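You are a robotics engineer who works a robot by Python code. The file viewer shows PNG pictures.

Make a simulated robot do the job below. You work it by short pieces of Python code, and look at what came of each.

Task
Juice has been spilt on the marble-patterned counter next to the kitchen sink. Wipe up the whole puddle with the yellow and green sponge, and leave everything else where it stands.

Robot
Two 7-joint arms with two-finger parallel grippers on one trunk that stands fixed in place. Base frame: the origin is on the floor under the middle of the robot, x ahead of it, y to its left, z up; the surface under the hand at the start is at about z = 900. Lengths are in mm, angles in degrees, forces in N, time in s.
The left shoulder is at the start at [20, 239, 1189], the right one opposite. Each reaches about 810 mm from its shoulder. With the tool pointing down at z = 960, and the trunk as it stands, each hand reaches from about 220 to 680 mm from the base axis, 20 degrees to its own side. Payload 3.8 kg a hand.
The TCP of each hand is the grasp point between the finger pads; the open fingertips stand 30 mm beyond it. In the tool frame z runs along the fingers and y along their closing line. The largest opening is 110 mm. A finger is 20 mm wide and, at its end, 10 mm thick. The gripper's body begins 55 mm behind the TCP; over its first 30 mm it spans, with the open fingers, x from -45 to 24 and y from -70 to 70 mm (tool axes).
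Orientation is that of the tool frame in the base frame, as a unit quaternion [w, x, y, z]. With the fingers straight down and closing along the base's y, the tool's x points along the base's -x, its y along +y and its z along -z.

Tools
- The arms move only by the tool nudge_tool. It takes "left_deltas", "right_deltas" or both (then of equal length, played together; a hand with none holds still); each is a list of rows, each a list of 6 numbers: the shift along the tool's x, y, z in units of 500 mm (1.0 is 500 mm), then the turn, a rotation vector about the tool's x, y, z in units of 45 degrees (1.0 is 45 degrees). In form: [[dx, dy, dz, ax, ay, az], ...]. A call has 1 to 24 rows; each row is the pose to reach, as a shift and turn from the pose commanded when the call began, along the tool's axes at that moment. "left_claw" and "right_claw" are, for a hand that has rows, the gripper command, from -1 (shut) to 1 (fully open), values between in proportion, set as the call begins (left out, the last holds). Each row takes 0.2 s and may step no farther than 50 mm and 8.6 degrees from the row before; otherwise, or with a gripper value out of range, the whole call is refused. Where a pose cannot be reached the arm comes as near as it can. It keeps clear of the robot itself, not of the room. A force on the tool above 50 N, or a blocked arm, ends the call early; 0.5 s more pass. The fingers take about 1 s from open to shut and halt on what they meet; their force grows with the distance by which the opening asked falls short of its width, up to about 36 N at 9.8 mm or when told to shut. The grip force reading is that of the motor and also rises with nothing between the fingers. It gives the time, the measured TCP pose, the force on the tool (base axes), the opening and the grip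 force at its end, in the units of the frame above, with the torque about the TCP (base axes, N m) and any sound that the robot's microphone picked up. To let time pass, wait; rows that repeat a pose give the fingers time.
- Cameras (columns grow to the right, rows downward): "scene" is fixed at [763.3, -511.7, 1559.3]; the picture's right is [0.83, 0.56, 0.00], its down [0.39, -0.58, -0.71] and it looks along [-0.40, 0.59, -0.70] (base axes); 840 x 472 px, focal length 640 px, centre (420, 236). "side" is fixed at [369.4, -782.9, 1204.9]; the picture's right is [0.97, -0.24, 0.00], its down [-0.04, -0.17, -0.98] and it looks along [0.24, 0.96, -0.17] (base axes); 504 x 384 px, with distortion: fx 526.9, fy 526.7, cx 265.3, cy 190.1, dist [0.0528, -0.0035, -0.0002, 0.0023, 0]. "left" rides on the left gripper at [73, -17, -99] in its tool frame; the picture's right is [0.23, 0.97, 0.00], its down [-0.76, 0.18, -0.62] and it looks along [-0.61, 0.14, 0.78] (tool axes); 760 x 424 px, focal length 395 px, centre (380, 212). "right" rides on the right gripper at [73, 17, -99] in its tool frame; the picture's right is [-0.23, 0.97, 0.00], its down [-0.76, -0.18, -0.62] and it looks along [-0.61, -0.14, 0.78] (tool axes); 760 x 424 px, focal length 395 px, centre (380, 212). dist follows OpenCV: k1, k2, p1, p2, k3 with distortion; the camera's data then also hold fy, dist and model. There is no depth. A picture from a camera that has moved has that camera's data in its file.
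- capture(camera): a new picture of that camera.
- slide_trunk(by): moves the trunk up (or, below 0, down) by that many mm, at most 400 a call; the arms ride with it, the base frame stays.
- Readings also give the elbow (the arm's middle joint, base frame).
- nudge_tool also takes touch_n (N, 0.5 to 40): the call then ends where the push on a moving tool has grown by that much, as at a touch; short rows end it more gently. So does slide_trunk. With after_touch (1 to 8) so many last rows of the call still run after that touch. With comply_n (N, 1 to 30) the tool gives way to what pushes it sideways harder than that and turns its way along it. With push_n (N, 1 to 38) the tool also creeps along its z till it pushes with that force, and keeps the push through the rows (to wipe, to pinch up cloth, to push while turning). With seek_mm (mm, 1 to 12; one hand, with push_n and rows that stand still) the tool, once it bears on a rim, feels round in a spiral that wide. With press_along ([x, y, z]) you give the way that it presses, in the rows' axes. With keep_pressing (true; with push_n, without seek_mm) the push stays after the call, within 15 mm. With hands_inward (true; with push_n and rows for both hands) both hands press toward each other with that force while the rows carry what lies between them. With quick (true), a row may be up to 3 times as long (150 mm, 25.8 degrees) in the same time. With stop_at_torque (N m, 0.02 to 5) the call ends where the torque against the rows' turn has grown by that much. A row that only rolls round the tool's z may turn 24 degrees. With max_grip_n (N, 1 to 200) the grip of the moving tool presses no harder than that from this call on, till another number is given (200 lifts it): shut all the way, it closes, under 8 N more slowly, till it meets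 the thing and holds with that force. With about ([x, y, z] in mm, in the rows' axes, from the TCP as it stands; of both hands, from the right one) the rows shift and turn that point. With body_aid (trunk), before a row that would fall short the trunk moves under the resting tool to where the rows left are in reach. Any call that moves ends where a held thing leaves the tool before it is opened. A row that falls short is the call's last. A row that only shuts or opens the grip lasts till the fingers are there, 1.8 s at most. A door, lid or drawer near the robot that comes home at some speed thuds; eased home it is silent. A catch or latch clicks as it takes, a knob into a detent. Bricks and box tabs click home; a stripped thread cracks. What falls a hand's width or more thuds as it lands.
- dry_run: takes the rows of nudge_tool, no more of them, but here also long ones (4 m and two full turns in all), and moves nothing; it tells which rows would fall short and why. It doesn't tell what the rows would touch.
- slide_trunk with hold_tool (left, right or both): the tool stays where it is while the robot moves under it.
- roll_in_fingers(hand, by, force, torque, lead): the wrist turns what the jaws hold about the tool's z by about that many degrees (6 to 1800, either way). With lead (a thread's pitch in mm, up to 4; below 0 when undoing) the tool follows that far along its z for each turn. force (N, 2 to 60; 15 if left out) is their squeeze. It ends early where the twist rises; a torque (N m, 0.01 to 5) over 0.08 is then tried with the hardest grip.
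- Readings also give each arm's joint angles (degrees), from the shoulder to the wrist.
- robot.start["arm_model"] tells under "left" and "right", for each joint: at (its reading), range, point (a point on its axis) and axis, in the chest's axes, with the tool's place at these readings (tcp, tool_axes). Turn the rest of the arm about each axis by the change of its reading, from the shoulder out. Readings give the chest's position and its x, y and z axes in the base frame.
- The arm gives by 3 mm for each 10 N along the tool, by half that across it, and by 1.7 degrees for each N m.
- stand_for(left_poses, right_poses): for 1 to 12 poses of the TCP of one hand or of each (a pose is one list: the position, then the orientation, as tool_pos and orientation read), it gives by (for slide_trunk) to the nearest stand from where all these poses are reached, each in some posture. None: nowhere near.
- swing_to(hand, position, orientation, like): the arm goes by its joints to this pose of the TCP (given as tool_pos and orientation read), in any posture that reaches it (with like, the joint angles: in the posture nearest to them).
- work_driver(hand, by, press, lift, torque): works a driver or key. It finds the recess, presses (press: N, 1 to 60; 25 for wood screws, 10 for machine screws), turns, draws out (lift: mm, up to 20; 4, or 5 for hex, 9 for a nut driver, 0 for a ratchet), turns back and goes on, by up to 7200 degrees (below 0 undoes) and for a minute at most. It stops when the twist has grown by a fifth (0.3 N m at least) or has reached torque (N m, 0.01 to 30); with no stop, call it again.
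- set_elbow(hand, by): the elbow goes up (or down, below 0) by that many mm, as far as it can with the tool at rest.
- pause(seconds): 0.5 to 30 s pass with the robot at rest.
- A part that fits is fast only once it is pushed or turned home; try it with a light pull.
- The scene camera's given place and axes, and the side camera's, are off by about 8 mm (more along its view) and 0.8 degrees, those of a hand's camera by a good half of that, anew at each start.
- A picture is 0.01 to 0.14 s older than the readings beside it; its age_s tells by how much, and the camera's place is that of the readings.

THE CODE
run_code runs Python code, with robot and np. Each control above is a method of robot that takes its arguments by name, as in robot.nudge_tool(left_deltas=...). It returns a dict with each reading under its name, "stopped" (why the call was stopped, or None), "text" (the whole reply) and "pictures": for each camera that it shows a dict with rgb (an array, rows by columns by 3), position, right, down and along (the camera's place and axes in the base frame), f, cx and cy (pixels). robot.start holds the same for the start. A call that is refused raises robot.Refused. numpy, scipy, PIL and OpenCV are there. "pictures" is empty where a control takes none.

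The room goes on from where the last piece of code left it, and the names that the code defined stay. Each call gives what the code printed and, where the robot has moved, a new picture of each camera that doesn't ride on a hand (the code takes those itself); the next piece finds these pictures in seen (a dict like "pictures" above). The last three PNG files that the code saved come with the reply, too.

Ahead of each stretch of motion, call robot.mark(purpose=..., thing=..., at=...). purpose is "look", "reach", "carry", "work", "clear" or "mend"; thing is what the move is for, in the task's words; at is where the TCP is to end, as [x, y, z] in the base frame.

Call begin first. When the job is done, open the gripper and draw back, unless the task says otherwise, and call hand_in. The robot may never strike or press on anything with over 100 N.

Request:
begin()

```text
The code runs in /workdir/runs/start0.
time_s: 0.0
left_tool_pos: [513.1, 175.7, 1129.6]
left_orientation: [0.0, 0.001, 1.0, 0.0]
left_contact_force: [1.0, -0.9, -1.0]
left_moment: [-0.01, -0.01, -0.03]
left_gripper_width: 110.1
left_grasp_force: 0.1
left_joint angles: [96.4, 30.1, -76.4, 79.7, -87.4, 107.5, -129.4]
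left_elbow: [310.5, 377.4, 1227.9]
right_tool_pos: [414.6, -255.5, 1127.0]
right_orientation: [-0.001, 0.001, 1.0, -0.001]
right_contact_force: [-0.9, -0.2, 0.3]
right_moment: [0.0, 0.0, 0.02]
right_gripper_width: 110.0
right_grasp_force: 0.1
right_joint angles: [90.7, 51.0, -67.5, 107.4, -82.2, 111.9, -122.0]
right_elbow: [242.7, -472.2, 1201.3]
trunk travel left (down, up): [-285.0, 285.0]
chest position: [0.4, -0.9, 1188.9]
chest axes: [[1.0, -0.0002, 0.0], [0.0002, 1.0, 0.0], [0.0, 0.0, 1.0]]
at 0 s; pictures: scene, side
```

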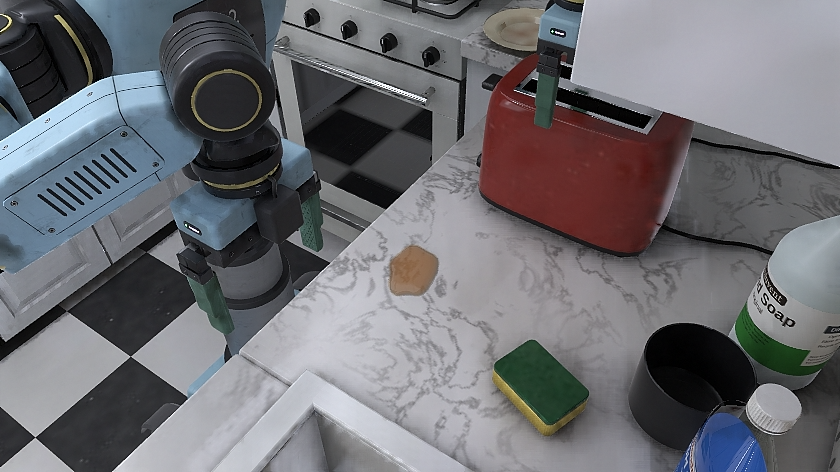

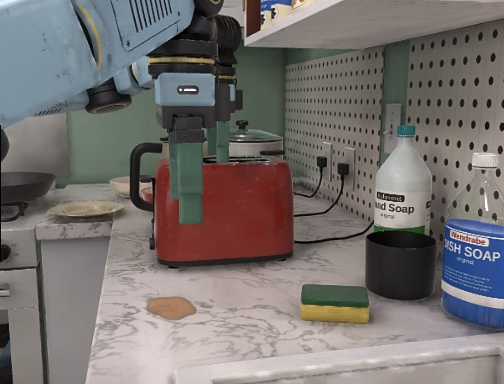

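```python
from PIL import Image
import cv2
print(robot.start.keys())
P={}
for c in ['scene','side','left','right']:
    r=robot.capture(camera=c)
    p=r['pictures'][c]; P[c]=p
    print(c,{k:v for k,v in p.items() if k!='rgb'})
    Image.fromarray(p['rgb']).save(f'{c}0.png')
print(robot.start['arm_model'])
```

```text
dict_keys(['stopped', 'text', 'time_s', 'left_tool_pos', 'left_orientation', 'left_contact_force', 'left_moment', 'left_gripper_width', 'left_grasp_force', 'left_joint angles', 'left_elbow', 'right_tool_pos', 'right_orientation', 'right_contact_force', 'right_moment', 'right_gripper_width', 'right_grasp_force', 'right_joint angles', 'right_elbow', 'trunk travel left (down, up)', 'chest position', 'chest axes', 'pictures', 'arm_model'])
scene {'position': array([ 763.3, -511.7, 1559.3]), 'right': array([0.8278, 0.561 , 0.    ]), 'down': array([ 0.3939, -0.5813, -0.712 ]), 'along': array([-0.3994,  0.5894, -0.7022]), 'f': 639.5, 'cx': 420.0, 'cy': 236.0, 'age_s': 0.082}
side {'position': array([ 369.4, -782.9, 1204.9]), 'right': array([ 0.9703, -0.2418,  0.    ]), 'down': array([-0.0422, -0.1693, -0.9847]), 'along': array([ 0.2381,  0.9554, -0.1745]), 'f': 526.9, 'cx': 265.3, 'cy': 190.1, 'fy': 526.7, 'dist': array([ 0.0528, -0.0035, -0.0002,  0.0023,  0.    ]), 'model': 'radial', 'age_s': 0.098}
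left {'position': array([ 438.5,  158.7, 1227.4]), 'right': array([-2.258e-01,  9.742e-01,  9.000e-04]), 'down': array([0.7625, 0.1762, 0.6224]), 'along': array([ 0.6061,  0.1413, -0.7826]), 'f': 395.3, 'cx': 380.0, 'cy': 212.0, 'age_s': 0.04}
right {'position': array([ 342.1, -236.5, 1225.8]), 'right': array([2.276e-01, 9.737e-01, 3.000e-04]), 'down': array([ 0.7621, -0.1783,  0.6225]), 'along': array([ 0.6062, -0.1415, -0.7827]), 'f': 395.3, 'cx': 380.0, 'cy': 212.0, 'age_s': 0.041}
{'left': {'at': [96.37, 30.13, -76.38, 79.65, -87.43, 107.5, -129.43], 'range': [[-66.0, 170.0], [-23.0, 147.0], [-147.0, 147.0], [2.0, 144.0], [-164.0, 164.0], [-115.0, 115.0], [-172.0, 172.0]], 'point': [[20.0, 169.8, 0.0], [20.0, 238.8, 0.0], [103.1, 287.4, 9.3], [310.7, 375.8, 39.5], [390.9, 324.7, 69.4], [513.5, 175.6, 130.2], [513.5, 175.6, 75.2]], 'axis': [[0.0, -1.0, 0.0], [-0.111, 0.0, 0.9938], [-0.8595, -0.502, -0.096], [0.2253, -0.2036, -0.9528], [-0.6057, 0.7367, -0.3007], [0.7725, 0.635, -0.0001], [0.0001, 0.0001, 1.0]], 'slides': [False, False, False, False, False, False, False], 'tcp': [513.5, 175.6, -59.8], 'tool_axes': [[-1.0, 0.0001, 0.0001], [0.0001, 1.0, -0.0001], [-0.0001, -0.0001, -1.0]]}, 'right': {'at': [90.75, 51.05, -67.47, 107.39, -82.2, 111.86, -122.0], 'range': [[-66.0, 170.0], [-23.0, 147.0], [-147.0, 147.0], [2.0, 144.0], [-164.0, 164.0], [-115.0, 115.0], [-172.0, 172.0]], 'point': [[20.0, -169.8, 0.0], [20.0, -238.8, 0.0], [80.8, -314.0, 0.8], [243.8, -472.3, 14.2], [314.7, -414.3, 53.4], [414.5, -255.1, 128.7], [414.4, -255.1, 73.7]], 'axis': [[0.0, -1.0, 0.0], [0.013, 0.0, -0.9999], [0.6287, -0.7776, 0.0082], [-0.31, -0.2409, 0.9197], [0.4927, 0.7866, 0.3722], [-0.8476, 0.5306, 0.0008], [-0.0008, 0.0003, -1.0]], 'slides': [False, False, False, False, False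, False, False], 'tcp': [414.3, -255.0, -61.3], 'tool_axes': [[-1.0, 0.0007, 0.0008], [0.0007, 1.0, 0.0003], [-0.0008, 0.0003, -1.0]]}}
at 0 s; pictures: side0.png, left0.png, right0.png
```

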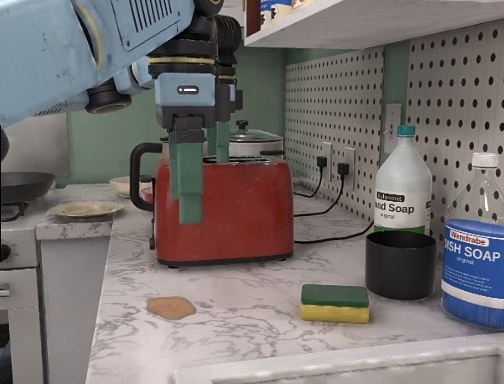

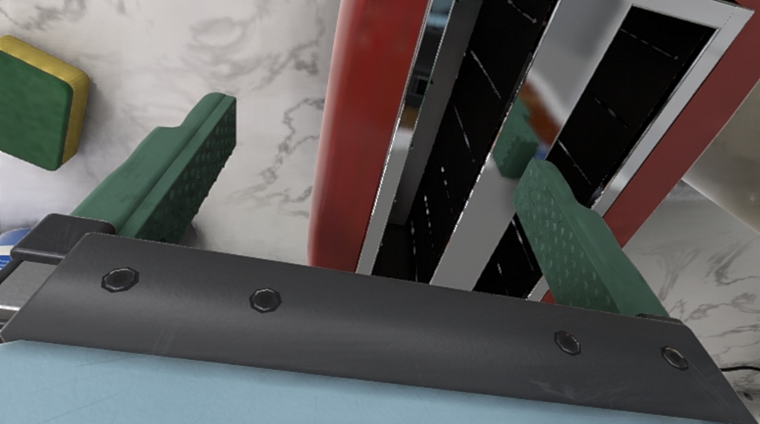

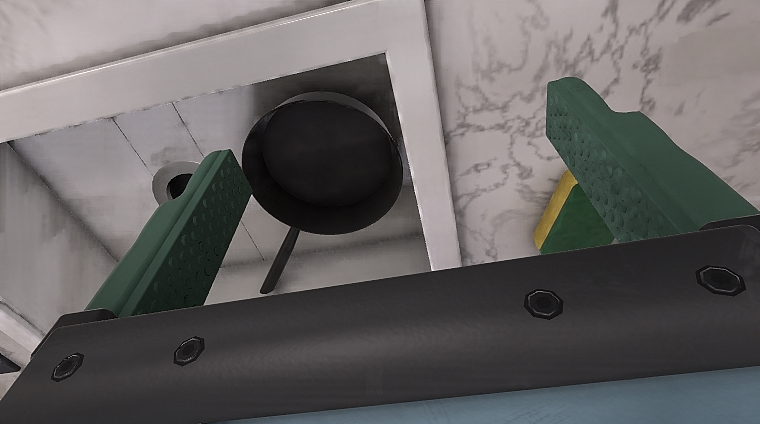

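```python
def ray(p,u,v):
    if 'dist' in p:
        K=np.array([[p['f'],0,p['cx']],[0,p['fy'],p['cy']],[0,0,1]])
        x,y=cv2.undistortPoints(np.array([[[u,v]]],float),K,np.array(p['dist']))[0,0]
    else:
        x=(u-p['cx'])/p['f']; y=(v-p['cy'])/p['f']
    d=x*np.array(p['right'])+y*np.array(p['down'])+np.array(p['along'])
    return np.array(p['position'],float),d/np.linalg.norm(d)
def onz(p,u,v,z):
    o,d=ray(p,u,v); return o+d*(z-o[2])/d[2]
def proj(p,X):
    X=np.array(X,float)-p['position']
    x=X@p['right']/(X@p['along']); y=X@p['down']/(X@p['along'])
    if 'dist' in p:
        k1,k2,p1,p2,k3=p['dist']; r2=x*x+y*y; s=1+k1*r2+k2*r2*r2
        x,y=x*s+2*p1*x*y+p2*(r2+2*x*x), y*s+p1*(r2+2*y*y)+2*p2*x*y
        return np.array([p['cx']+p['f']*x,p['cy']+p['fy']*y])
    return np.array([p['cx']+p['f']*x,p['cy']+p['f']*y])
def tri(*obs):
    A=np.zeros((3,3));b=np.zeros(3);R=[]
    for p,u,v in obs:
        o,d=ray(p,u,v);M=np.eye(3)-np.outer(d,d);A+=M;b+=M@o;R.append((o,M))
    X=np.linalg.solve(A,b)
    return X,[float(np.linalg.norm(M@(X-o))) for o,M in R]
def crop(p,box,s,name):
    im=Image.fromarray(p['rgb']).crop(box); im=im.resize((im.width*s,im.height*s),Image.BICUBIC); im.save(name)
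crop(P['scene'],(470,320,610,450),7,'a.png')
crop(P['side'],(280,265,390,340),9,'b.png')
crop(P['scene'],(360,220,470,320),8,'c.png')
```

```text
at 0 s; pictures: a.png, b.png, c.png
```

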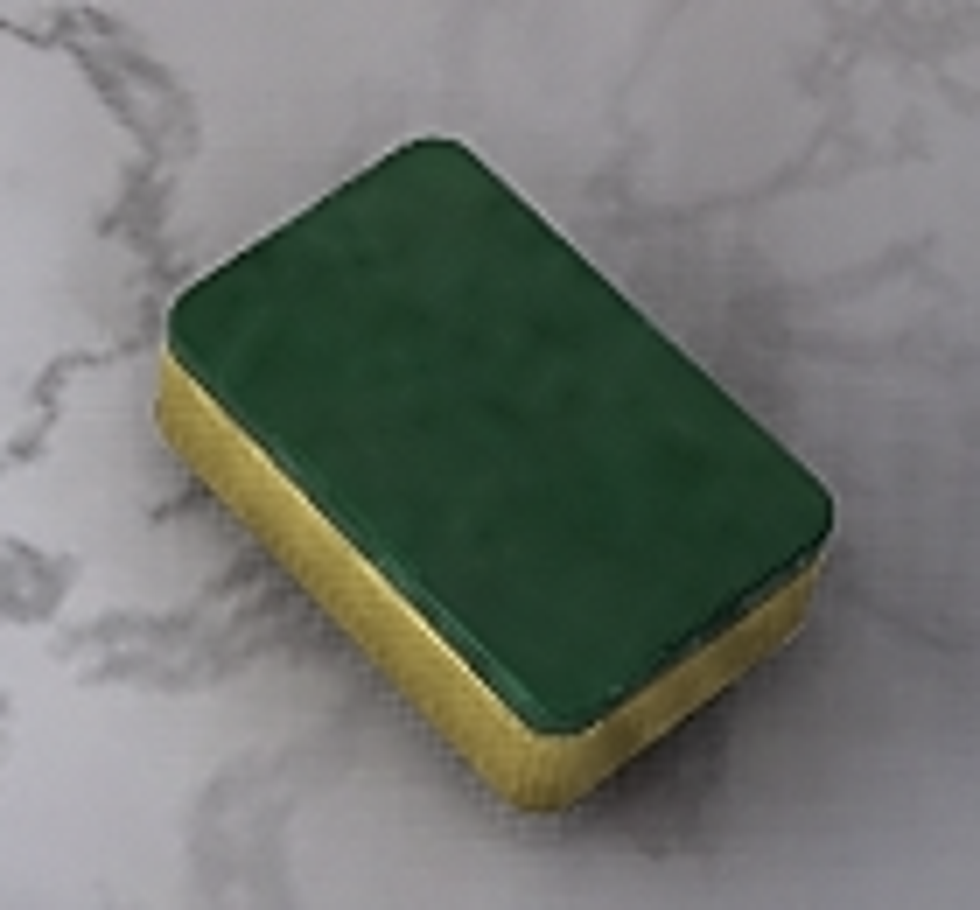

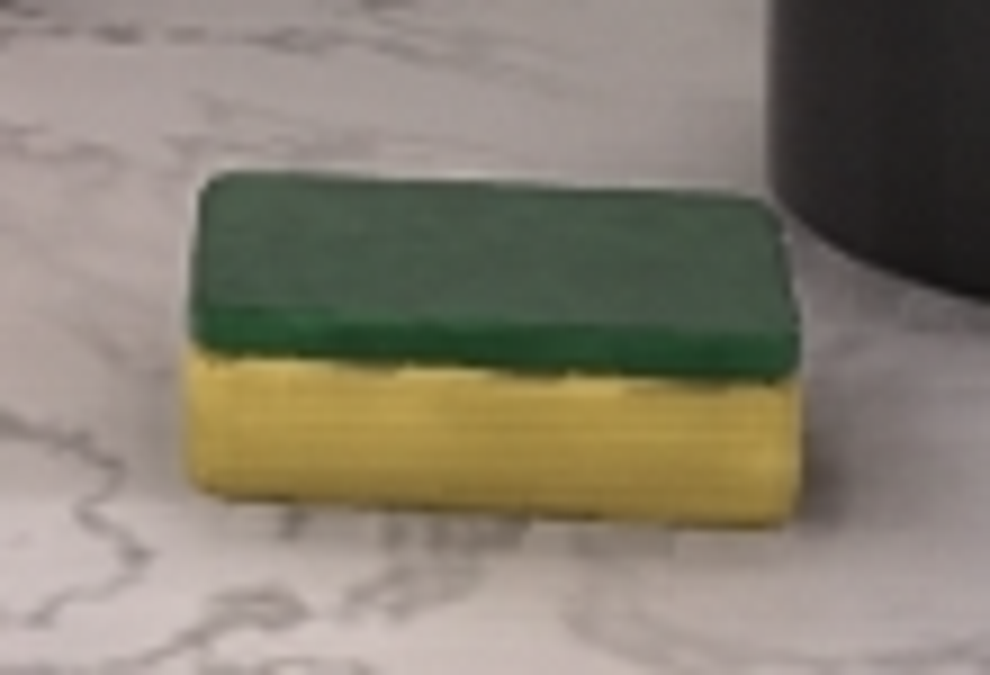

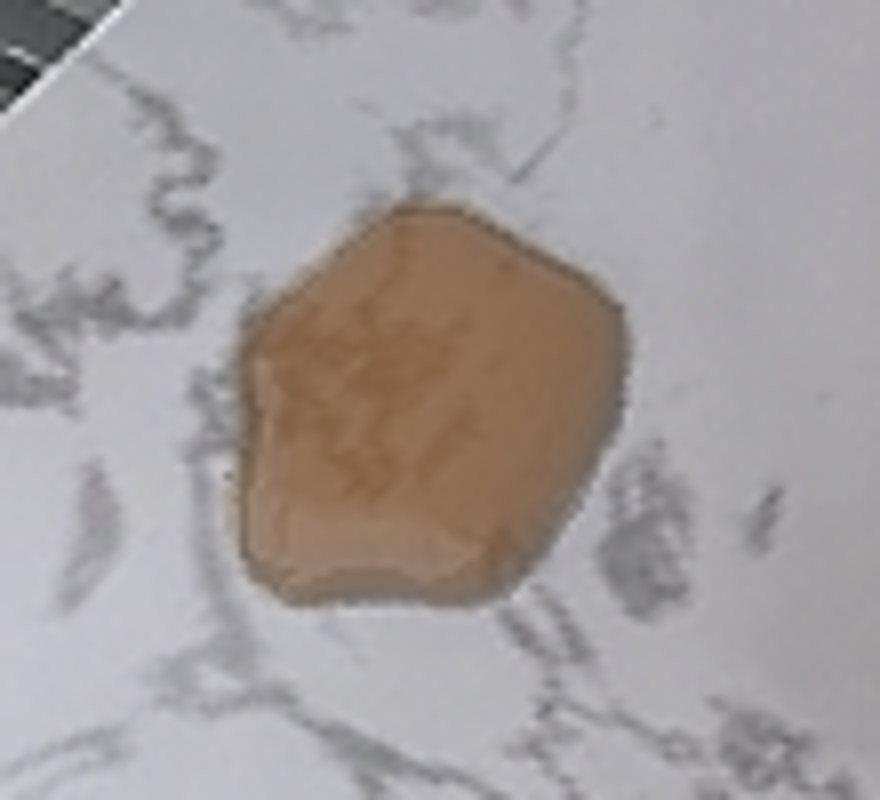

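```python
np.set_printoptions(precision=1,suppress=True)
S,D,L,R=P['scene'],P['side'],P['left'],P['right']
sc=lambda x,y:(470+x/7,320+y/7)
sd=lambda x,y:(280+x/9,265+y/9)
cs=[sc(152,315),sc(436,120),sc(850,510),sc(555,740)]
cd=[sd(190,308),sd(205,170),sd(780,198),sd(803,338)]
for a,b in zip(cs,cd):
    print(tri((S,*a),(D,*b)),onz(S,*a,930),onz(D,*b,930))
print('bottom',tri((S,*sc(540,822)),(D,*sd(800,530))))
print('left cam',[onz(L,*a,930) for a in [(75,85),(60,174)]])
print('puddle',tri((S,413.5,271),(D,172,307.5)))
pc=lambda x,y:(360+x/8,220+y/8)
pud=np.array([onz(S,*pc(*a),900) for a in [(420,200),(240,340),(235,560),(290,605),(490,605),(610,450),(630,320)]])
print(pud)
print('side puddle',[onz(D,*a,900) for a in [(146,305),(197,310),(172,296),(174,320)]])
print('counter edge',[onz(S,*a,900) for a in [(240,352),(360,235),(480,120)]])
print('sink',[onz(S,*a,905) for a in [(307,371),(470,470)]], onz(R,424,0,905),onz(R,461,265,905))
print('toaster',[onz(S,*a,900) for a in [(483,200),(630,258)]])
print('pot',onz(D,401,299,900),tri((S,700,370),(D,401,239)),onz(S,645,360,985))
print('cabinet',tri((S,572,82),(D,245,45)))
print('bottle cap',tri((S,774,400),(D,485,154)))
```

```text
(array([ 591. , -107.4,  921.6]), [1.250468740455488, 1.2504687404553418]) [ 594.3 -113.6  930. ] [ 584.  -125.4  930. ]
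(array([612.9, -44.5, 920.7]), [0.11472511726626858, 0.11472511726629192]) [615.2 -51.4 930. ] [604.9 -68.5 930. ]
(array([704.3, -75.8, 919.2]), [0.08770846432409511, 0.08770846432418389]) [705.3 -83.1 930. ] [ 691.7 -102.7  930. ]
(array([ 681.1, -139.1,  920.3]), [2.078096840715568, 2.0780968407156246]) [ 683.9 -146.3  930. ] [ 669.9 -158.1  930. ]
bottom (array([ 682.2, -135.5,  887.7]), [1.0307611285666214, 1.0307611285666354])
left cam [array([600.4, -43. , 930. ]), array([690.9, -75.6, 930. ])]
puddle (array([415. , -13.8, 890.2]), [0.3607422023015659, 0.3607422023019047])
[[389.7  20.2 900. ]
 [383.1 -26.  900. ]
 [412.4 -67.6 900. ]
 [425.8 -70.5 900. ]
 [453.6 -51.7 900. ]
 [451.2 -11.2 900. ]
 [437.4  16.6 900. ]]
side puddle [array([377.2, -19.1, 900. ]), array([448.3, -56.5, 900. ]), array([417.1,   7.5, 900. ]), array([413.4, -83.3, 900. ])]
counter edge [array([ 318.4, -253.1,  900. ]), array([314.1,  -6.1, 900. ]), array([310.9, 348.3, 900. ])]
sink [array([ 408.3, -229.6,  905. ]), array([ 633.8, -225.9,  905. ])] [ 406.1 -218.5  905. ] [ 688.5 -220.8  905. ]
toaster [array([424.7, 162.8, 900. ]), array([659.9, 172. , 900. ])]
pot [755.8 -87.9 900. ] (array([792.9, -17.5, 972. ]), [2.544777279849025, 2.544777279849177]) [741.6 -51.  985. ]
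cabinet (array([ 560.7,    8. , 1260.9]), [31.353407154336452, 31.353407154336406])
bottle cap (array([ 841.7, -143.6, 1125.5]), [0.04367776162421829, 0.043677761624117545])
at 0 s; pictures: none, as the robot has not moved
```

```python
from scipy.spatial.transform import Rotation as Rot, Slerp
def q2R(q): return Rot.from_quat([q[1],q[2],q[3],q[0]])
def R2q(r):
    x,y,z,w=r.as_quat(); return [float(w),float(x),float(y),float(z)]
DOWN=Rot.from_matrix(np.diag([-1.,1,-1]))
def ori(yaw,tilt): return Rot.from_euler('z',yaw,degrees=True)*Rot.from_euler('y',-tilt,degrees=True)*DOWN
def rows_for(p0,R0,poses):
    return [[float(v) for v in np.r_[R0.inv().apply(np.array(p)-p0)/500,np.degrees((R0.inv()*r).as_rotvec())/45]] for p,r in poses]
st=robot.start
p0=np.array(st['right_tool_pos']);R0=q2R(st['right_orientation'])
# cabinet corner
o,d=ray(S,572,82); o2,d2=ray(D,245,45); n=np.cross(d2,[0,1,0]); print('cab',o+d*((o2-o)@n)/(d@n))
print('toaster top',tri((S,645,133),(D,275,163)))
for tilt in [0,10,15,20]:
    r=ori(-19.2,tilt); z=r.apply([0,0,1])
    g=np.array([646,-92,915])-20*z
    res=robot.dry_run(right_deltas=rows_for(p0,R0,[(g-80*z,r),(g,r),(g+[0,0,40],r),(g+[-230,-20,0],r),(g+[-230,130,0],r)]))
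    print(tilt,z*100,g,res['text'])
for nm,X in [('R near tip',p0+[0,-60,-30]),('R far tip',p0+[0,60,-30]),('L near',np.array(st['left_tool_pos'])+[0,-60,-30])]:
    print(nm,proj(S,X),proj(D,X))
```

```text
cab [ 630.7 -127.1 1322.7]
toaster top (array([ 628.7,  197.1, 1081.9]), [5.321286941735145, 5.321286941735264])
0 [   0.    0. -100.] [646. -92. 935.] right hand would fall short: row 1, 2, 3 (row 1: the arm is stretched; short by 24.0 mm and 1.0 degrees; another posture of the arm reaches the last pose; with body_aid the robot looks for a place from which the rows are in reach)
10 [ 16.4  -5.7 -98.5] [642.7 -90.9 934.7] every row is in reach
15 [ 24.4  -8.5 -96.6] [641.1 -90.3 934.3] every row is in reach
20 [ 32.3 -11.2 -94. ] [639.5 -89.8 933.8] every row is in reach
R near tip [222.9 321.8] [188.8 218. ]
R far tip [310.6 243.9] [177.7 194.5]
L near [536.9 126.3] [220.3 158.6]
at 0 s; pictures: scene, side
```

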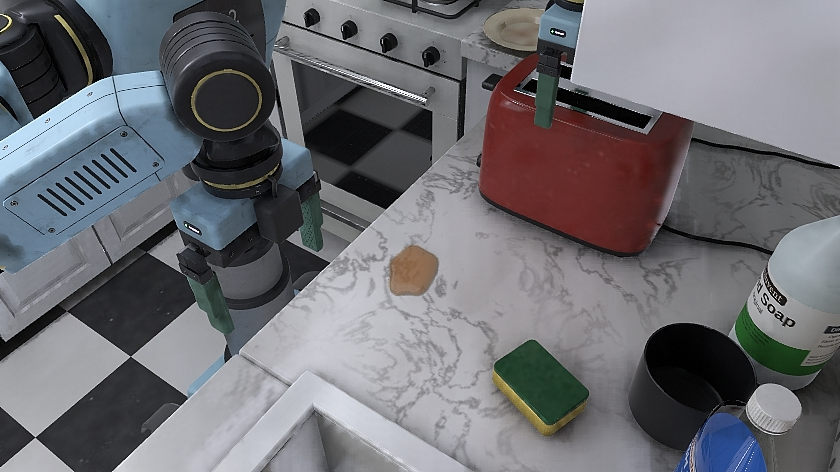

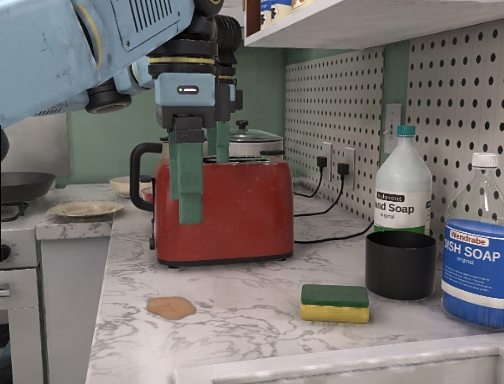

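```python
def ease(n):
    t=np.arange(1,n+1)/n; return 0.5-0.5*np.cos(np.pi*t)
def line(pa,ra,pb,rb,n):
    sl=Slerp([0,1],Rot.concatenate([ra,rb])); return [(pa+(pb-pa)*s,sl(min(s,1.0))) for s in ease(n)]
def show(r):
    print('stopped',r['stopped'])
    for k in ['time_s','right_tool_pos','right_orientation','right_contact_force','right_moment','right_gripper_width','right_grasp_force','right_joint angles','right_elbow','left_tool_pos','left_contact_force','chest position']:
        if k in r: print(k,r[k])
RG=ori(-19.2,15); zt=RG.apply([0,0,1]); xt=RG.apply([1,0,0])
g=np.array([646,-92,915])-20*zt
pre=g-70*zt+15*xt
robot.mark(purpose='reach',thing='yellow and green sponge',at=[float(v) for v in g])
r=robot.nudge_tool(right_deltas=rows_for(p0,R0,line(p0,R0,pre,RG,10)),right_claw=1.0)
cmd=(pre,RG); print(pre,R2q(RG)); show(r)
R1=robot.capture(camera='right')['pictures']['right']
crop(R1,(0,0,760,424),2,'r1.png')
```

```text
[610.3 -79.6 998.1] [0.12869830826287385, 0.16534201696943013, 0.9775607042884933, -0.021767689490163063]
stopped None
time_s 2.5
right_tool_pos [610.2, -78.0, 998.6]
right_orientation [0.128, 0.162, 0.978, -0.019]
right_contact_force [-0.6, -0.1, 0.4]
right_moment [0.0, -0.02, -0.02]
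right_gripper_width 110.0
right_grasp_force 0.0
right_joint angles [87.9, 9.6, -87.0, 57.6, -106.8, 85.0, -112.8]
right_elbow [345.8, -263.9, 1177.6]
left_tool_pos [513.1, 175.9, 1129.6]
left_contact_force [-0.6, -0.3, 0.9]
chest position [0.4, -0.7, 1188.5]
at 2 s; pictures: scene, side, r1.png
```

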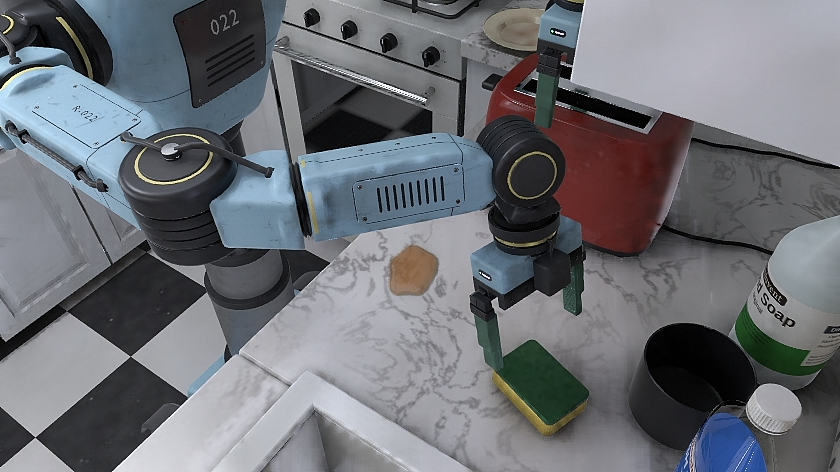

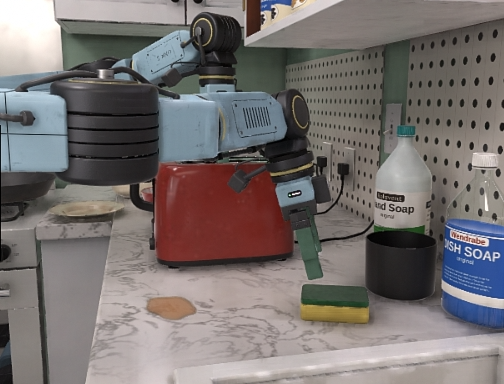

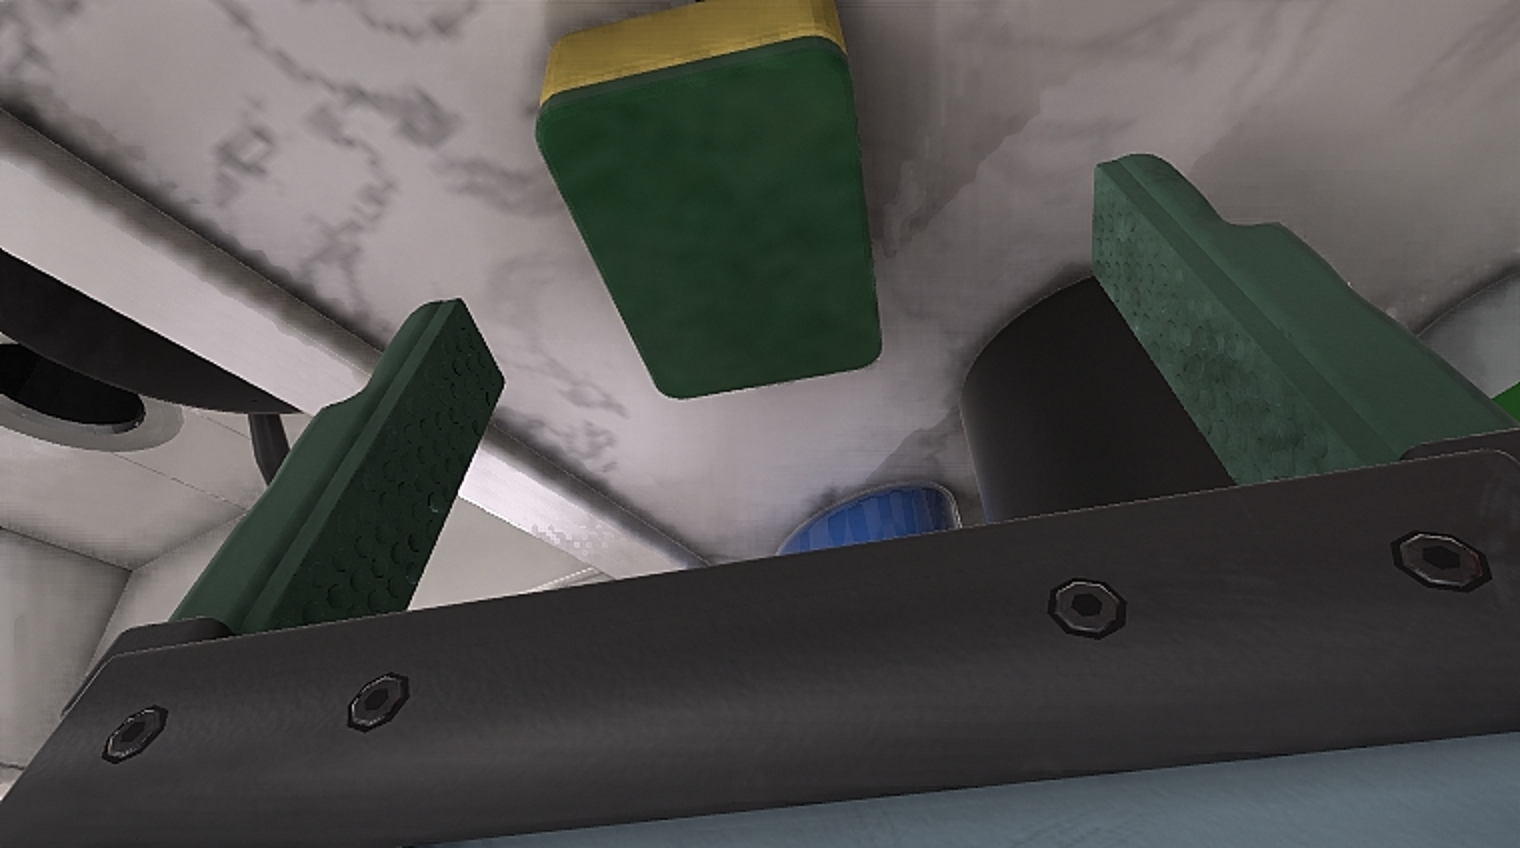

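```python
S1,D1=seen['scene'],seen['side']
pm=np.array(r['right_tool_pos']);Rm=q2R(r['right_orientation'])
cr=[(522/2,113/2),(846/2,41/2),(885/2,364/2),(667/2,403/2)]
for z in [920,925,930]:
    c=np.array([onz(R1,*a,z) for a in cr]); print(z,c,c.mean(0),[np.linalg.norm(c[i]-c[i-1]) for i in range(4)])
for a,b,c in zip(cs,cd,cr): print(tri((S,*a),(R1,*c)),tri((D,*b),(R1,*c)))
for t in [(10,-55,30),(-10,-55,30),(10,55,30),(-10,55,30)]:
    X=pm+Rm.apply(t); print(t,proj(R1,X)*2,proj(S,X),proj(D,X))
crop(S1,(460,270,600,390),8,'a.png')
crop(D1,(280,220,350,300),12,'b.png')
im=Image.new('RGB',(1500,900))
im.paste(Image.fromarray(S['rgb']).crop((190,200,340,350)).resize((900,900),Image.BICUBIC),(0,0))
im.paste(Image.fromarray(D['rgb']).crop((160,140,235,240)).resize((600,800),Image.BICUBIC),(900,0))
im.save('c.png')
```

```text
920 [[ 582.7 -113.8  920. ]
 [ 606.9  -49.4  920. ]
 [ 702.1  -83.9  920. ]
 [ 678.7 -147.9  920. ]] [642.6 -98.8 920. ] [np.float64(101.82477113854569), np.float64(68.72876545500448), np.float64(101.29352070632746), np.float64(68.22106713570105)]
925 [[ 580.9 -111.1  925. ]
 [ 604.2  -48.8  925. ]
 [ 696.4  -82.2  925. ]
 [ 673.7 -144.2  925. ]] [638.8 -96.6 925. ] [np.float64(98.54644624677023), np.float64(66.51599129354265), np.float64(98.03229982074068), np.float64(66.02463870248468)]
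930 [[ 579.  -108.4  930. ]
 [ 601.5  -48.2  930. ]
 [ 690.7  -80.4  930. ]
 [ 668.7 -140.4  930. ]] [635.  -94.4 930. ] [np.float64(95.26812135499478), np.float64(64.30321713208082), np.float64(94.77107893515378), np.float64(63.828210269268304)]
(array([ 587.3, -110.8,  921. ]), [5.452709883905233, 5.452709883905418]) (array([ 584.9, -113. ,  923.6]), [3.32860806142924, 3.3286080614291462])
(array([610.3, -47.2, 919.7]), [3.8181909419668845, 3.8181909419668223]) (array([608.8, -49.6, 921.6]), [2.520229270142492, 2.52022927014242])
(array([702.8, -81.2, 922.5]), [3.2932975485635385, 3.2932975485638023]) (array([700.6, -83.3, 921.9]), [0.4077137636272027, 0.4077137636271949])
(array([ 680.3, -144.7,  922.2]), [3.790187125287107, 3.790187125286968]) (array([ 675.6, -145.3,  924. ]), [0.6011378091343353, 0.6011378091345976])
(10, -55, 30) [463.6 325.2] [484.5 354.5] [307.  274.2]
(-10, -55, 30) [508.2 406.9] [496.5 363.5] [321.3 271. ]
(10, 55, 30) [1059.9  197.5] [554.6 307.5] [307.4 250.6]
(-10, 55, 30) [1059.8  298.5] [567.2 315.1] [319.8 247.8]
at 2 s; pictures: a.png, b.png, c.png
```

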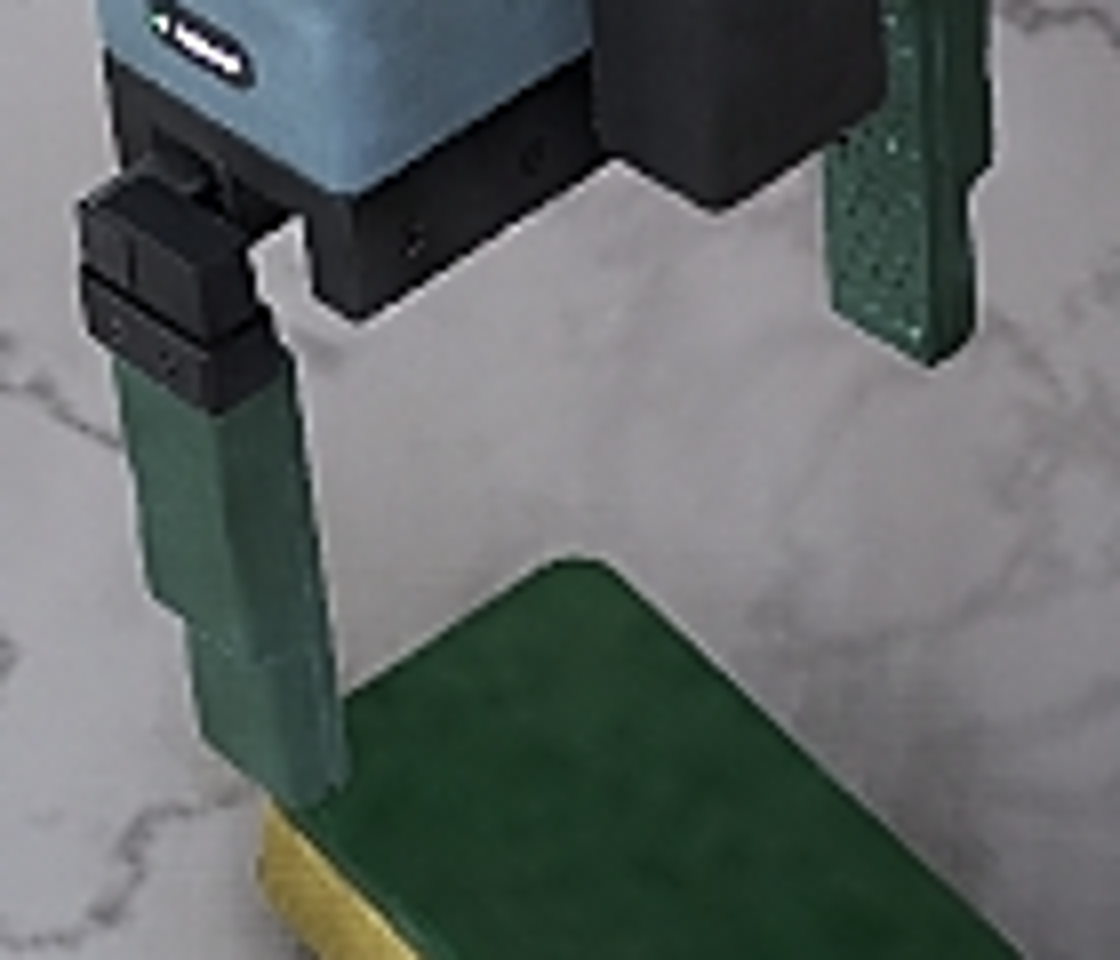

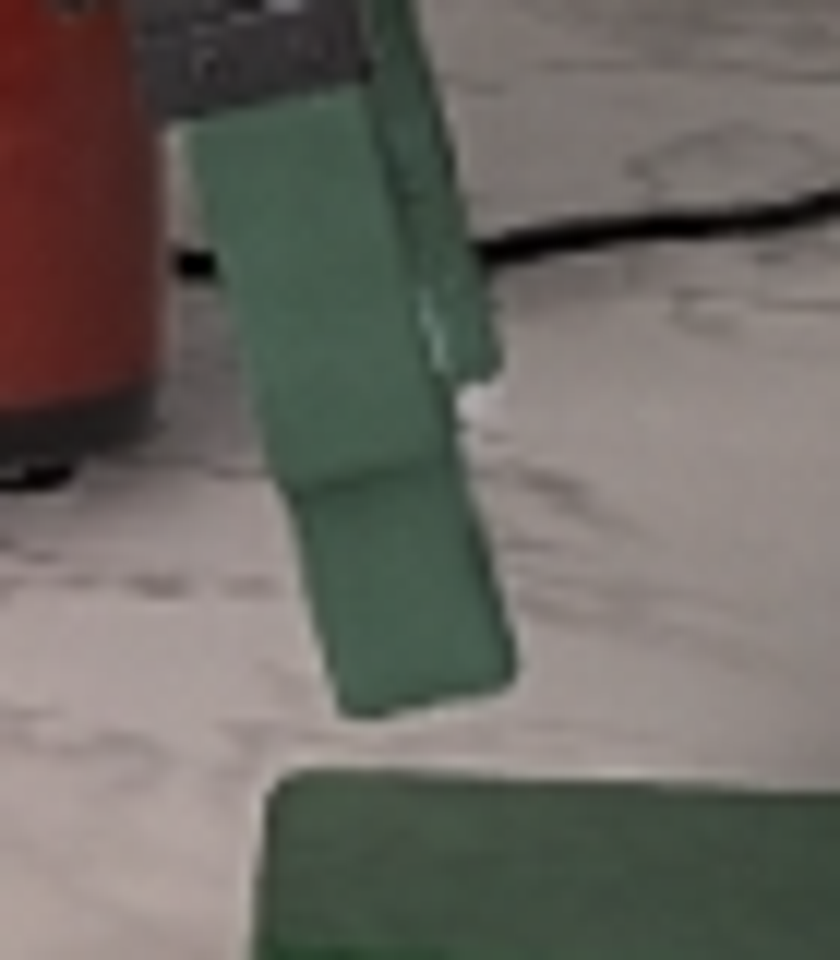

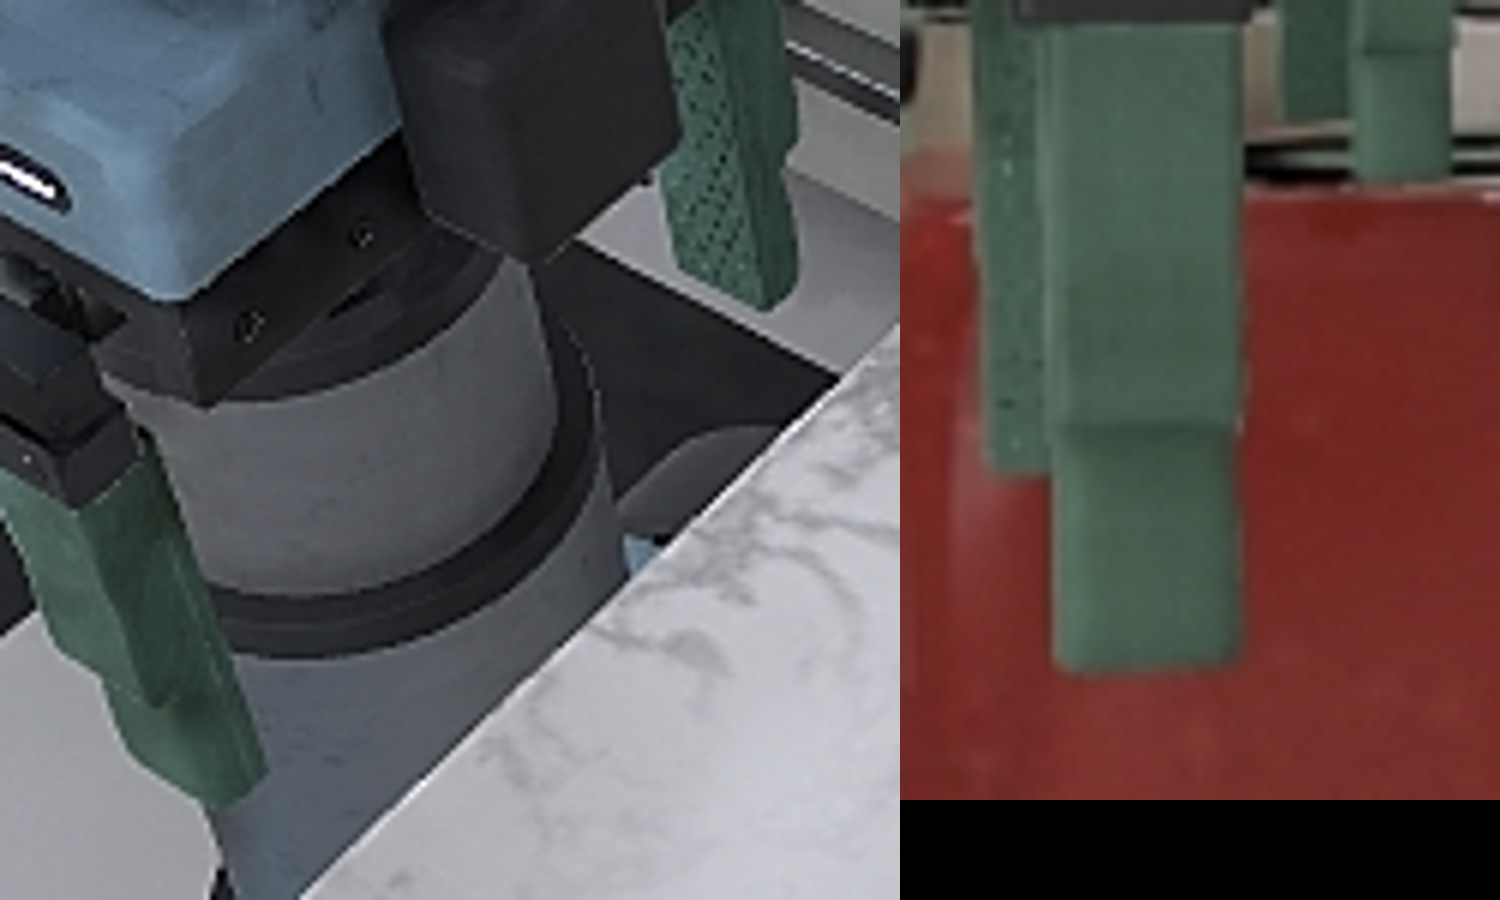

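```python
from scipy.optimize import least_squares
pl=np.array(st['left_tool_pos']);Rl=q2R(st['left_orientation'])
def adj(p,v,Rt=None):
    q=dict(p); t=v[:3]; w=np.radians(v[3:])
    if Rt is not None: t=Rt.apply(t); w=Rt.apply(w)
    rr=Rot.from_rotvec(w); q['position']=p['position']+t
    for k in ['right','down','along']: q[k]=rr.apply(p[k])
    return q
T0=lambda t:p0+R0.apply(t); T1=lambda t:pm+Rm.apply(t); TL=lambda t:pl+Rl.apply(t)
def sponge(x):
    cx,cy,zt_,yaw,l,w,h=x; a=np.radians(yaw); u=np.array([np.cos(a),np.sin(a),0]); v=np.array([-np.sin(a),np.cos(a),0])
    return [np.array([cx,cy,zt_])+i*u*l/2+j*v*w/2 for i,j in [(-1,-1),(-1,1),(1,1),(1,-1)]]
def res(x,pr=False):
    s=adj(S,x[0:6]);d=adj(D,x[6:12]);r1=adj(R1,x[12:18],Rm);l=adj(L,x[18:24],Rl)
    C=sponge(x[24:31]); h=x[30]; tz=30+x[33]; pu=np.array([x[31],x[32],x[26]-h+1])
    ob=[(s,T1((10,55,tz)),(460+832/8,270+310/8),1),(s,T1((-10,55,tz)),(460+930/8,270+370/8),1),(s,T1((-10,-55,tz)),(460+350/8,270+780/8),1),
        (s,T0((10,55,tz)),(190+678/6,200+268/6),1),(s,T0((-10,55,tz)),(190+765/6,200+315/6),1),(s,T0((-10,-55,tz)),(190+270/6,200+775/6),1),
        (s,TL((-10,-64,tz)),(547,129),2),
        (d,T1((10,-64,tz)),(280+342/12,220+725/12),1),(d,T1((-10,-64,tz)),(280+522/12,220+686/12),1),(d,T1((-10,55,tz)),(280+503/12,220+378/12),1),
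        (d,T0((0,-64,tz)),(160+252/8,140+672/8),1),(d,T0((10,55,tz)),(160+85/8,140+476/8),1),(d,TL((0,-64,tz)),(160+503/8,140+182/8),1),(d,TL((10,55,tz)),(160+383/8,140+118/8),1),
        (r1,T1((10,-55,tz)),(230,148.5),2),(r1,T1((-10,-55,tz)),(252.5,190),2),(r1,T1((10,55,tz)),(548,82),2),(r1,T1((-10,55,tz)),(546,136),2),
        (l,TL((10,-55,tz)),(236,96),2),(l,TL((-10,-55,tz)),(235,146),2),(l,TL((10,55,tz)),(531,158),2),(l,TL((-10,55,tz)),(512,201),2),
        (l,C[1],(75,85),2),(l,C[2],(60,174),2),
        (s,C[3]-[0,0,h],sc(540,822),1),(d,C[3]-[0,0,h],sd(800,530),0.7),(d,C[0]-[0,0,h],sd(186,495),0.7),(r1,C[0]-[0,0,h],(543/2,38/2),3),
        (s,pu,(413.5,271),1.5),(d,pu,(172,307.5),1.5)]
    for i in range(4): ob+=[(s,C[i],cs[i],1),(d,C[i],cd[i],1),(r1,C[i],cr[i],2)]
    e=[(proj(c,X)-np.array(u))/sg for c,X,u,sg in ob]
    if pr: print(np.array(e).T)
    sig=np.r_[[6]*3,[.6]*3,[6]*3,[.6]*3,[3]*3,[.4]*3,[3]*3,[.4]*3]
    return np.r_[np.ravel(e),x[:24]/sig,x[33]/1.0]
x0=np.r_[np.zeros(24),642,-97,922,-19.5,98,66,31,415,-15,0]
sol=least_squares(res,x0); X=sol.x; res(X,True); print(X[:24].reshape(4,6),X[24:]); print(np.sqrt(np.diag(np.linalg.inv(sol.jac.T@sol.jac)))[24:])
Sa=adj(S,X[:6]);Da=adj(D,X[6:12]); zc=X[26]-X[30]
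pud=np.array([onz(Sa,*pc(*a),zc+1) for a in [(420,200),(240,340),(235,560),(290,605),(490,605),(610,450),(630,320)]]);print(pud)
print('counter edge',[onz(Sa,*a,zc) for a in [(240,352),(360,235),(480,120)]])
print('toaster',[onz(Sa,*a,zc+5) for a in [(483,200),(630,258)]])
```

```text
[[-1.1 -0.3  0.4 -0.7  0.   0.9  1.1  0.3 -0.1 -0.2 -0.4  0.5 -0.2 -0.1
   0.2  0.6 -0.7 -0.7  0.1  0.6  0.7 -0.9 -1.3 -0.2 -0.8  0.3  0.1 -0.4
  -0.3  0.2 -0.  -0.1  0.5  0.2 -0.2  0.4  0.3 -0.8  0.2  0.6  0.5 -0.2]
 [ 0.1  0.3 -0.7  0.7  0.9 -1.1 -0.4 -0.1 -0.  -0.1 -0.4  0.4 -0.6  0.3
  -0.   1.2 -0.4  0.  -0.   0.1  0.5 -0.4  0.9 -0.8  1.  -0.6  0.3 -0.2
   0.1 -0.7 -0.6  0.8  0.2  0.2  0.3 -0.5  0.4 -0.2 -0.  -1.   0.5 -0.1]]
[[-6.   9.5 -9.1 -0.4  0.6 -0. ]
 [-0.1  0.3  3.2  0.2 -0.1  0.2]
 [-6.5 -3.7  3.6  0.3 -0.1 -0.3]
 [-1.3  0.1 -3.   0.7 -0.2  0.4]] [639.8 -99.9 930.2 -19.7  94.2  63.7  29.7 412.5 -23.9  -0.2]
[0.5 0.5 1.1 0.4 0.6 0.7 0.9 1.8 2.7 0.9]
[[383.5  17.1 901.5]
 [376.8 -28.2 901.5]
 [405.5 -69.2 901.5]
 [418.8 -72.1 901.5]
 [446.4 -53.8 901.5]
 [444.2 -14.2 901.5]
 [430.6  13.1 901.5]]
counter edge [array([ 310.9, -250.6,  900.5]), array([307.7,  -7.4, 900.5]), array([306.3, 339.4, 900.5])]
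toaster [array([420.7, 152. , 905.5]), array([650.6, 158.6, 905.5])]
at 2 s; pictures: none, as the robot has not moved
```

```python
def go(poses,**kw):
    global cmd
    r=robot.nudge_tool(right_deltas=rows_for(cmd[0],cmd[1],poses),**kw)
    cmd=(np.array(poses[-1][0],float),poses[-1][1])
    if r['stopped']: cmd=(np.array(r['right_tool_pos']),q2R(r['right_orientation']))
    return r
RG=ori(-19.7,15); zt=RG.apply([0,0,1])
g=np.array([639.8,-100.3,920.5])-20*zt
robot.mark(purpose='reach',thing='yellow and green sponge',at=[float(v) for v in g])
r=go(line(cmd[0],cmd[1],g,RG,5),right_claw=0.65); print(g); show(r)
if not r['stopped'] and np.linalg.norm(r['right_contact_force'])<5:
    r=go([cmd],right_claw=-1,max_grip_n=20); show(r); print(r['text'])
R2=robot.capture(camera='right')['pictures']['right']
crop(R2,(0,0,760,424),1,'r2.png')
crop(robot.capture(camera='side')['pictures']['side'],(280,255,390,340),9,'b.png')
```

```text
[634.9 -98.6 939.8]
stopped None
time_s 3.9
right_tool_pos [633.6, -97.8, 939.9]
right_orientation [0.128, 0.167, 0.977, -0.019]
right_contact_force [-0.7, 0.8, -0.4]
right_moment [0.0, -0.01, -0.01]
right_gripper_width 91.0
right_grasp_force 0.0
right_joint angles [83.0, 7.4, -88.7, 47.4, -108.3, 78.0, -118.7]
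right_elbow [342.2, -252.4, 1147.7]
left_tool_pos [513.1, 175.8, 1129.6]
left_contact_force [0.8, 0.1, 0.4]
chest position [0.4, -0.9, 1188.5]
stopped None
time_s 7.3
right_tool_pos [632.8, -97.5, 942.1]
right_orientation [0.131, 0.171, 0.976, -0.021]
right_contact_force [0.1, -0.3, 2.0]
right_moment [-0.03, 0.0, -0.01]
right_gripper_width 31.2
right_grasp_force 12.0
right_joint angles [83.1, 7.3, -88.8, 47.2, -108.4, 77.9, -118.2]
right_elbow [340.1, -252.2, 1148.2]
left_tool_pos [513.0, 175.7, 1129.6]
left_contact_force [0.1, 0.0, 0.5]
chest position [0.2, -0.9, 1188.5]
time_s: 7.3
left_tool_pos: [513.0, 175.7, 1129.6]
left_orientation: [0.0, 0.001, 1.0, 0.0]
left_contact_force: [0.1, 0.0, 0.5]
left_mean force: [-0.05, -0.01, 0.04]
left_moment: [0.02, 0.03, 0.01]
left_gripper_width: 110.1
left_grasp_force: 0.1
left_joint angles: [96.4, 30.1, -76.4, 79.6, -87.4, 107.5, -129.4]
left_elbow: [310.5, 377.4, 1227.9]
right_tool_pos: [632.8, -97.5, 942.1]
right_orientation: [0.131, 0.171, 0.976, -0.021]
right_contact_force: [0.1, -0.3, 2.0]
right_mean force: [0.09, 0.03, 0.97]
right_moment: [-0.03, 0.0, -0.01]
right_gripper_width: 31.2
right_grasp_force: 12.0
right_joint angles: [83.1, 7.3, -88.8, 47.2, -108.4, 77.9, -118.2]
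right_elbow: [340.1, -252.2, 1148.2]
right joints allow a turn about the tool's z of: [300.0, -50.0]
trunk travel left (down, up): [-285.0, 285.0]
chest position: [0.2, -0.9, 1188.5]
chest axes: [[1.0, 0.0, 0.0001], [0.0, 1.0, 0.0], [-0.0001, 0.0, 1.0]]
at 7 s; pictures: scene, side, r2.png, b.png
```

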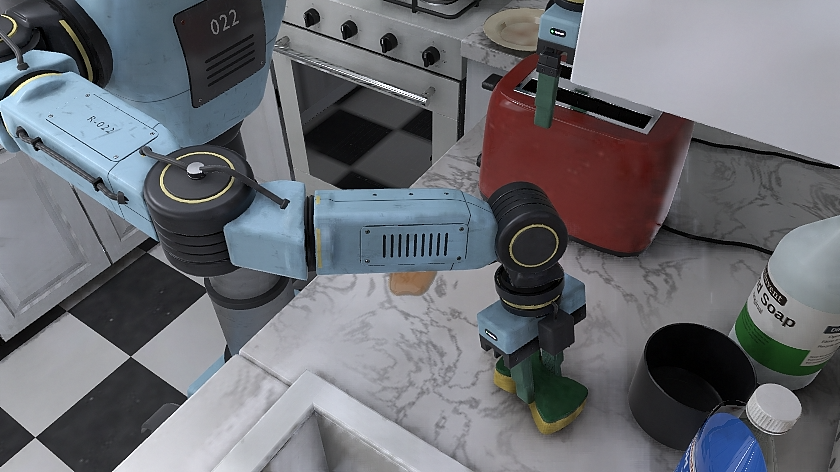

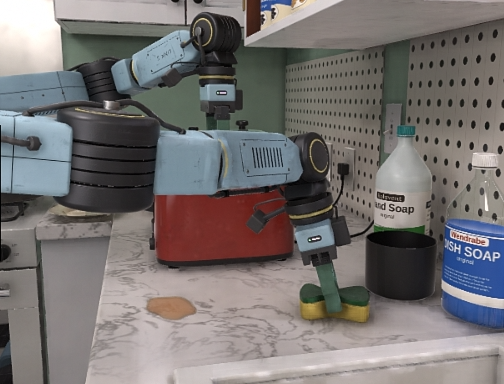

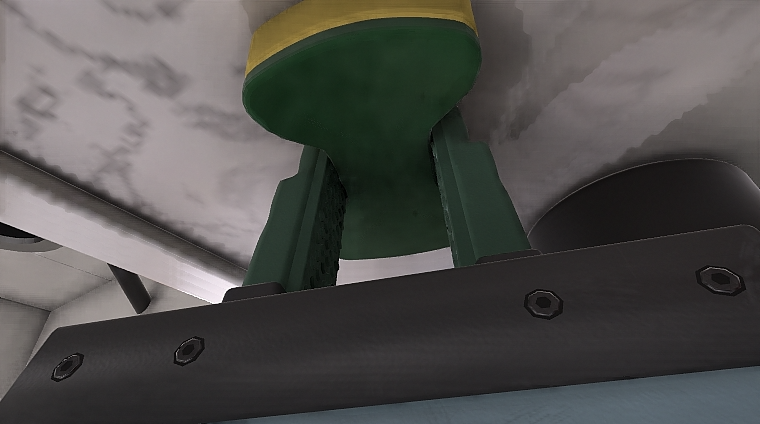

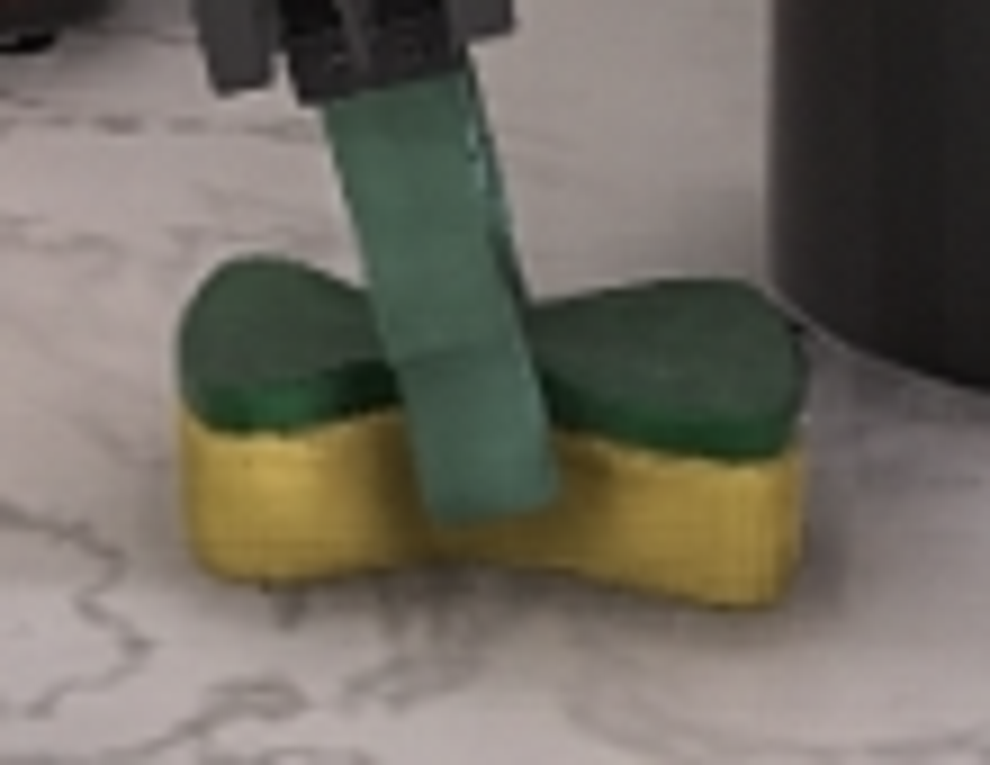

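```python
c=robot.capture(camera='right'); print(c['text'])
for yaw in [-19.7,-10,0]:
    RW=ori(yaw,15)
    res_=robot.dry_run(right_deltas=rows_for(cmd[0],cmd[1],[(np.array(p,float),RW) for p in [(600,-100,980),(407,-120,950),(407,-120,938),(407,60,938),(385,60,938),(385,-110,938),(440,-110,938),(440,60,938)]]))
    print(yaw,res_['text'])
```

```text
taken
-19.7 every row is in reach
-10 every row is in reach
0 every row is in reach
at 7 s; pictures: scene, side
```

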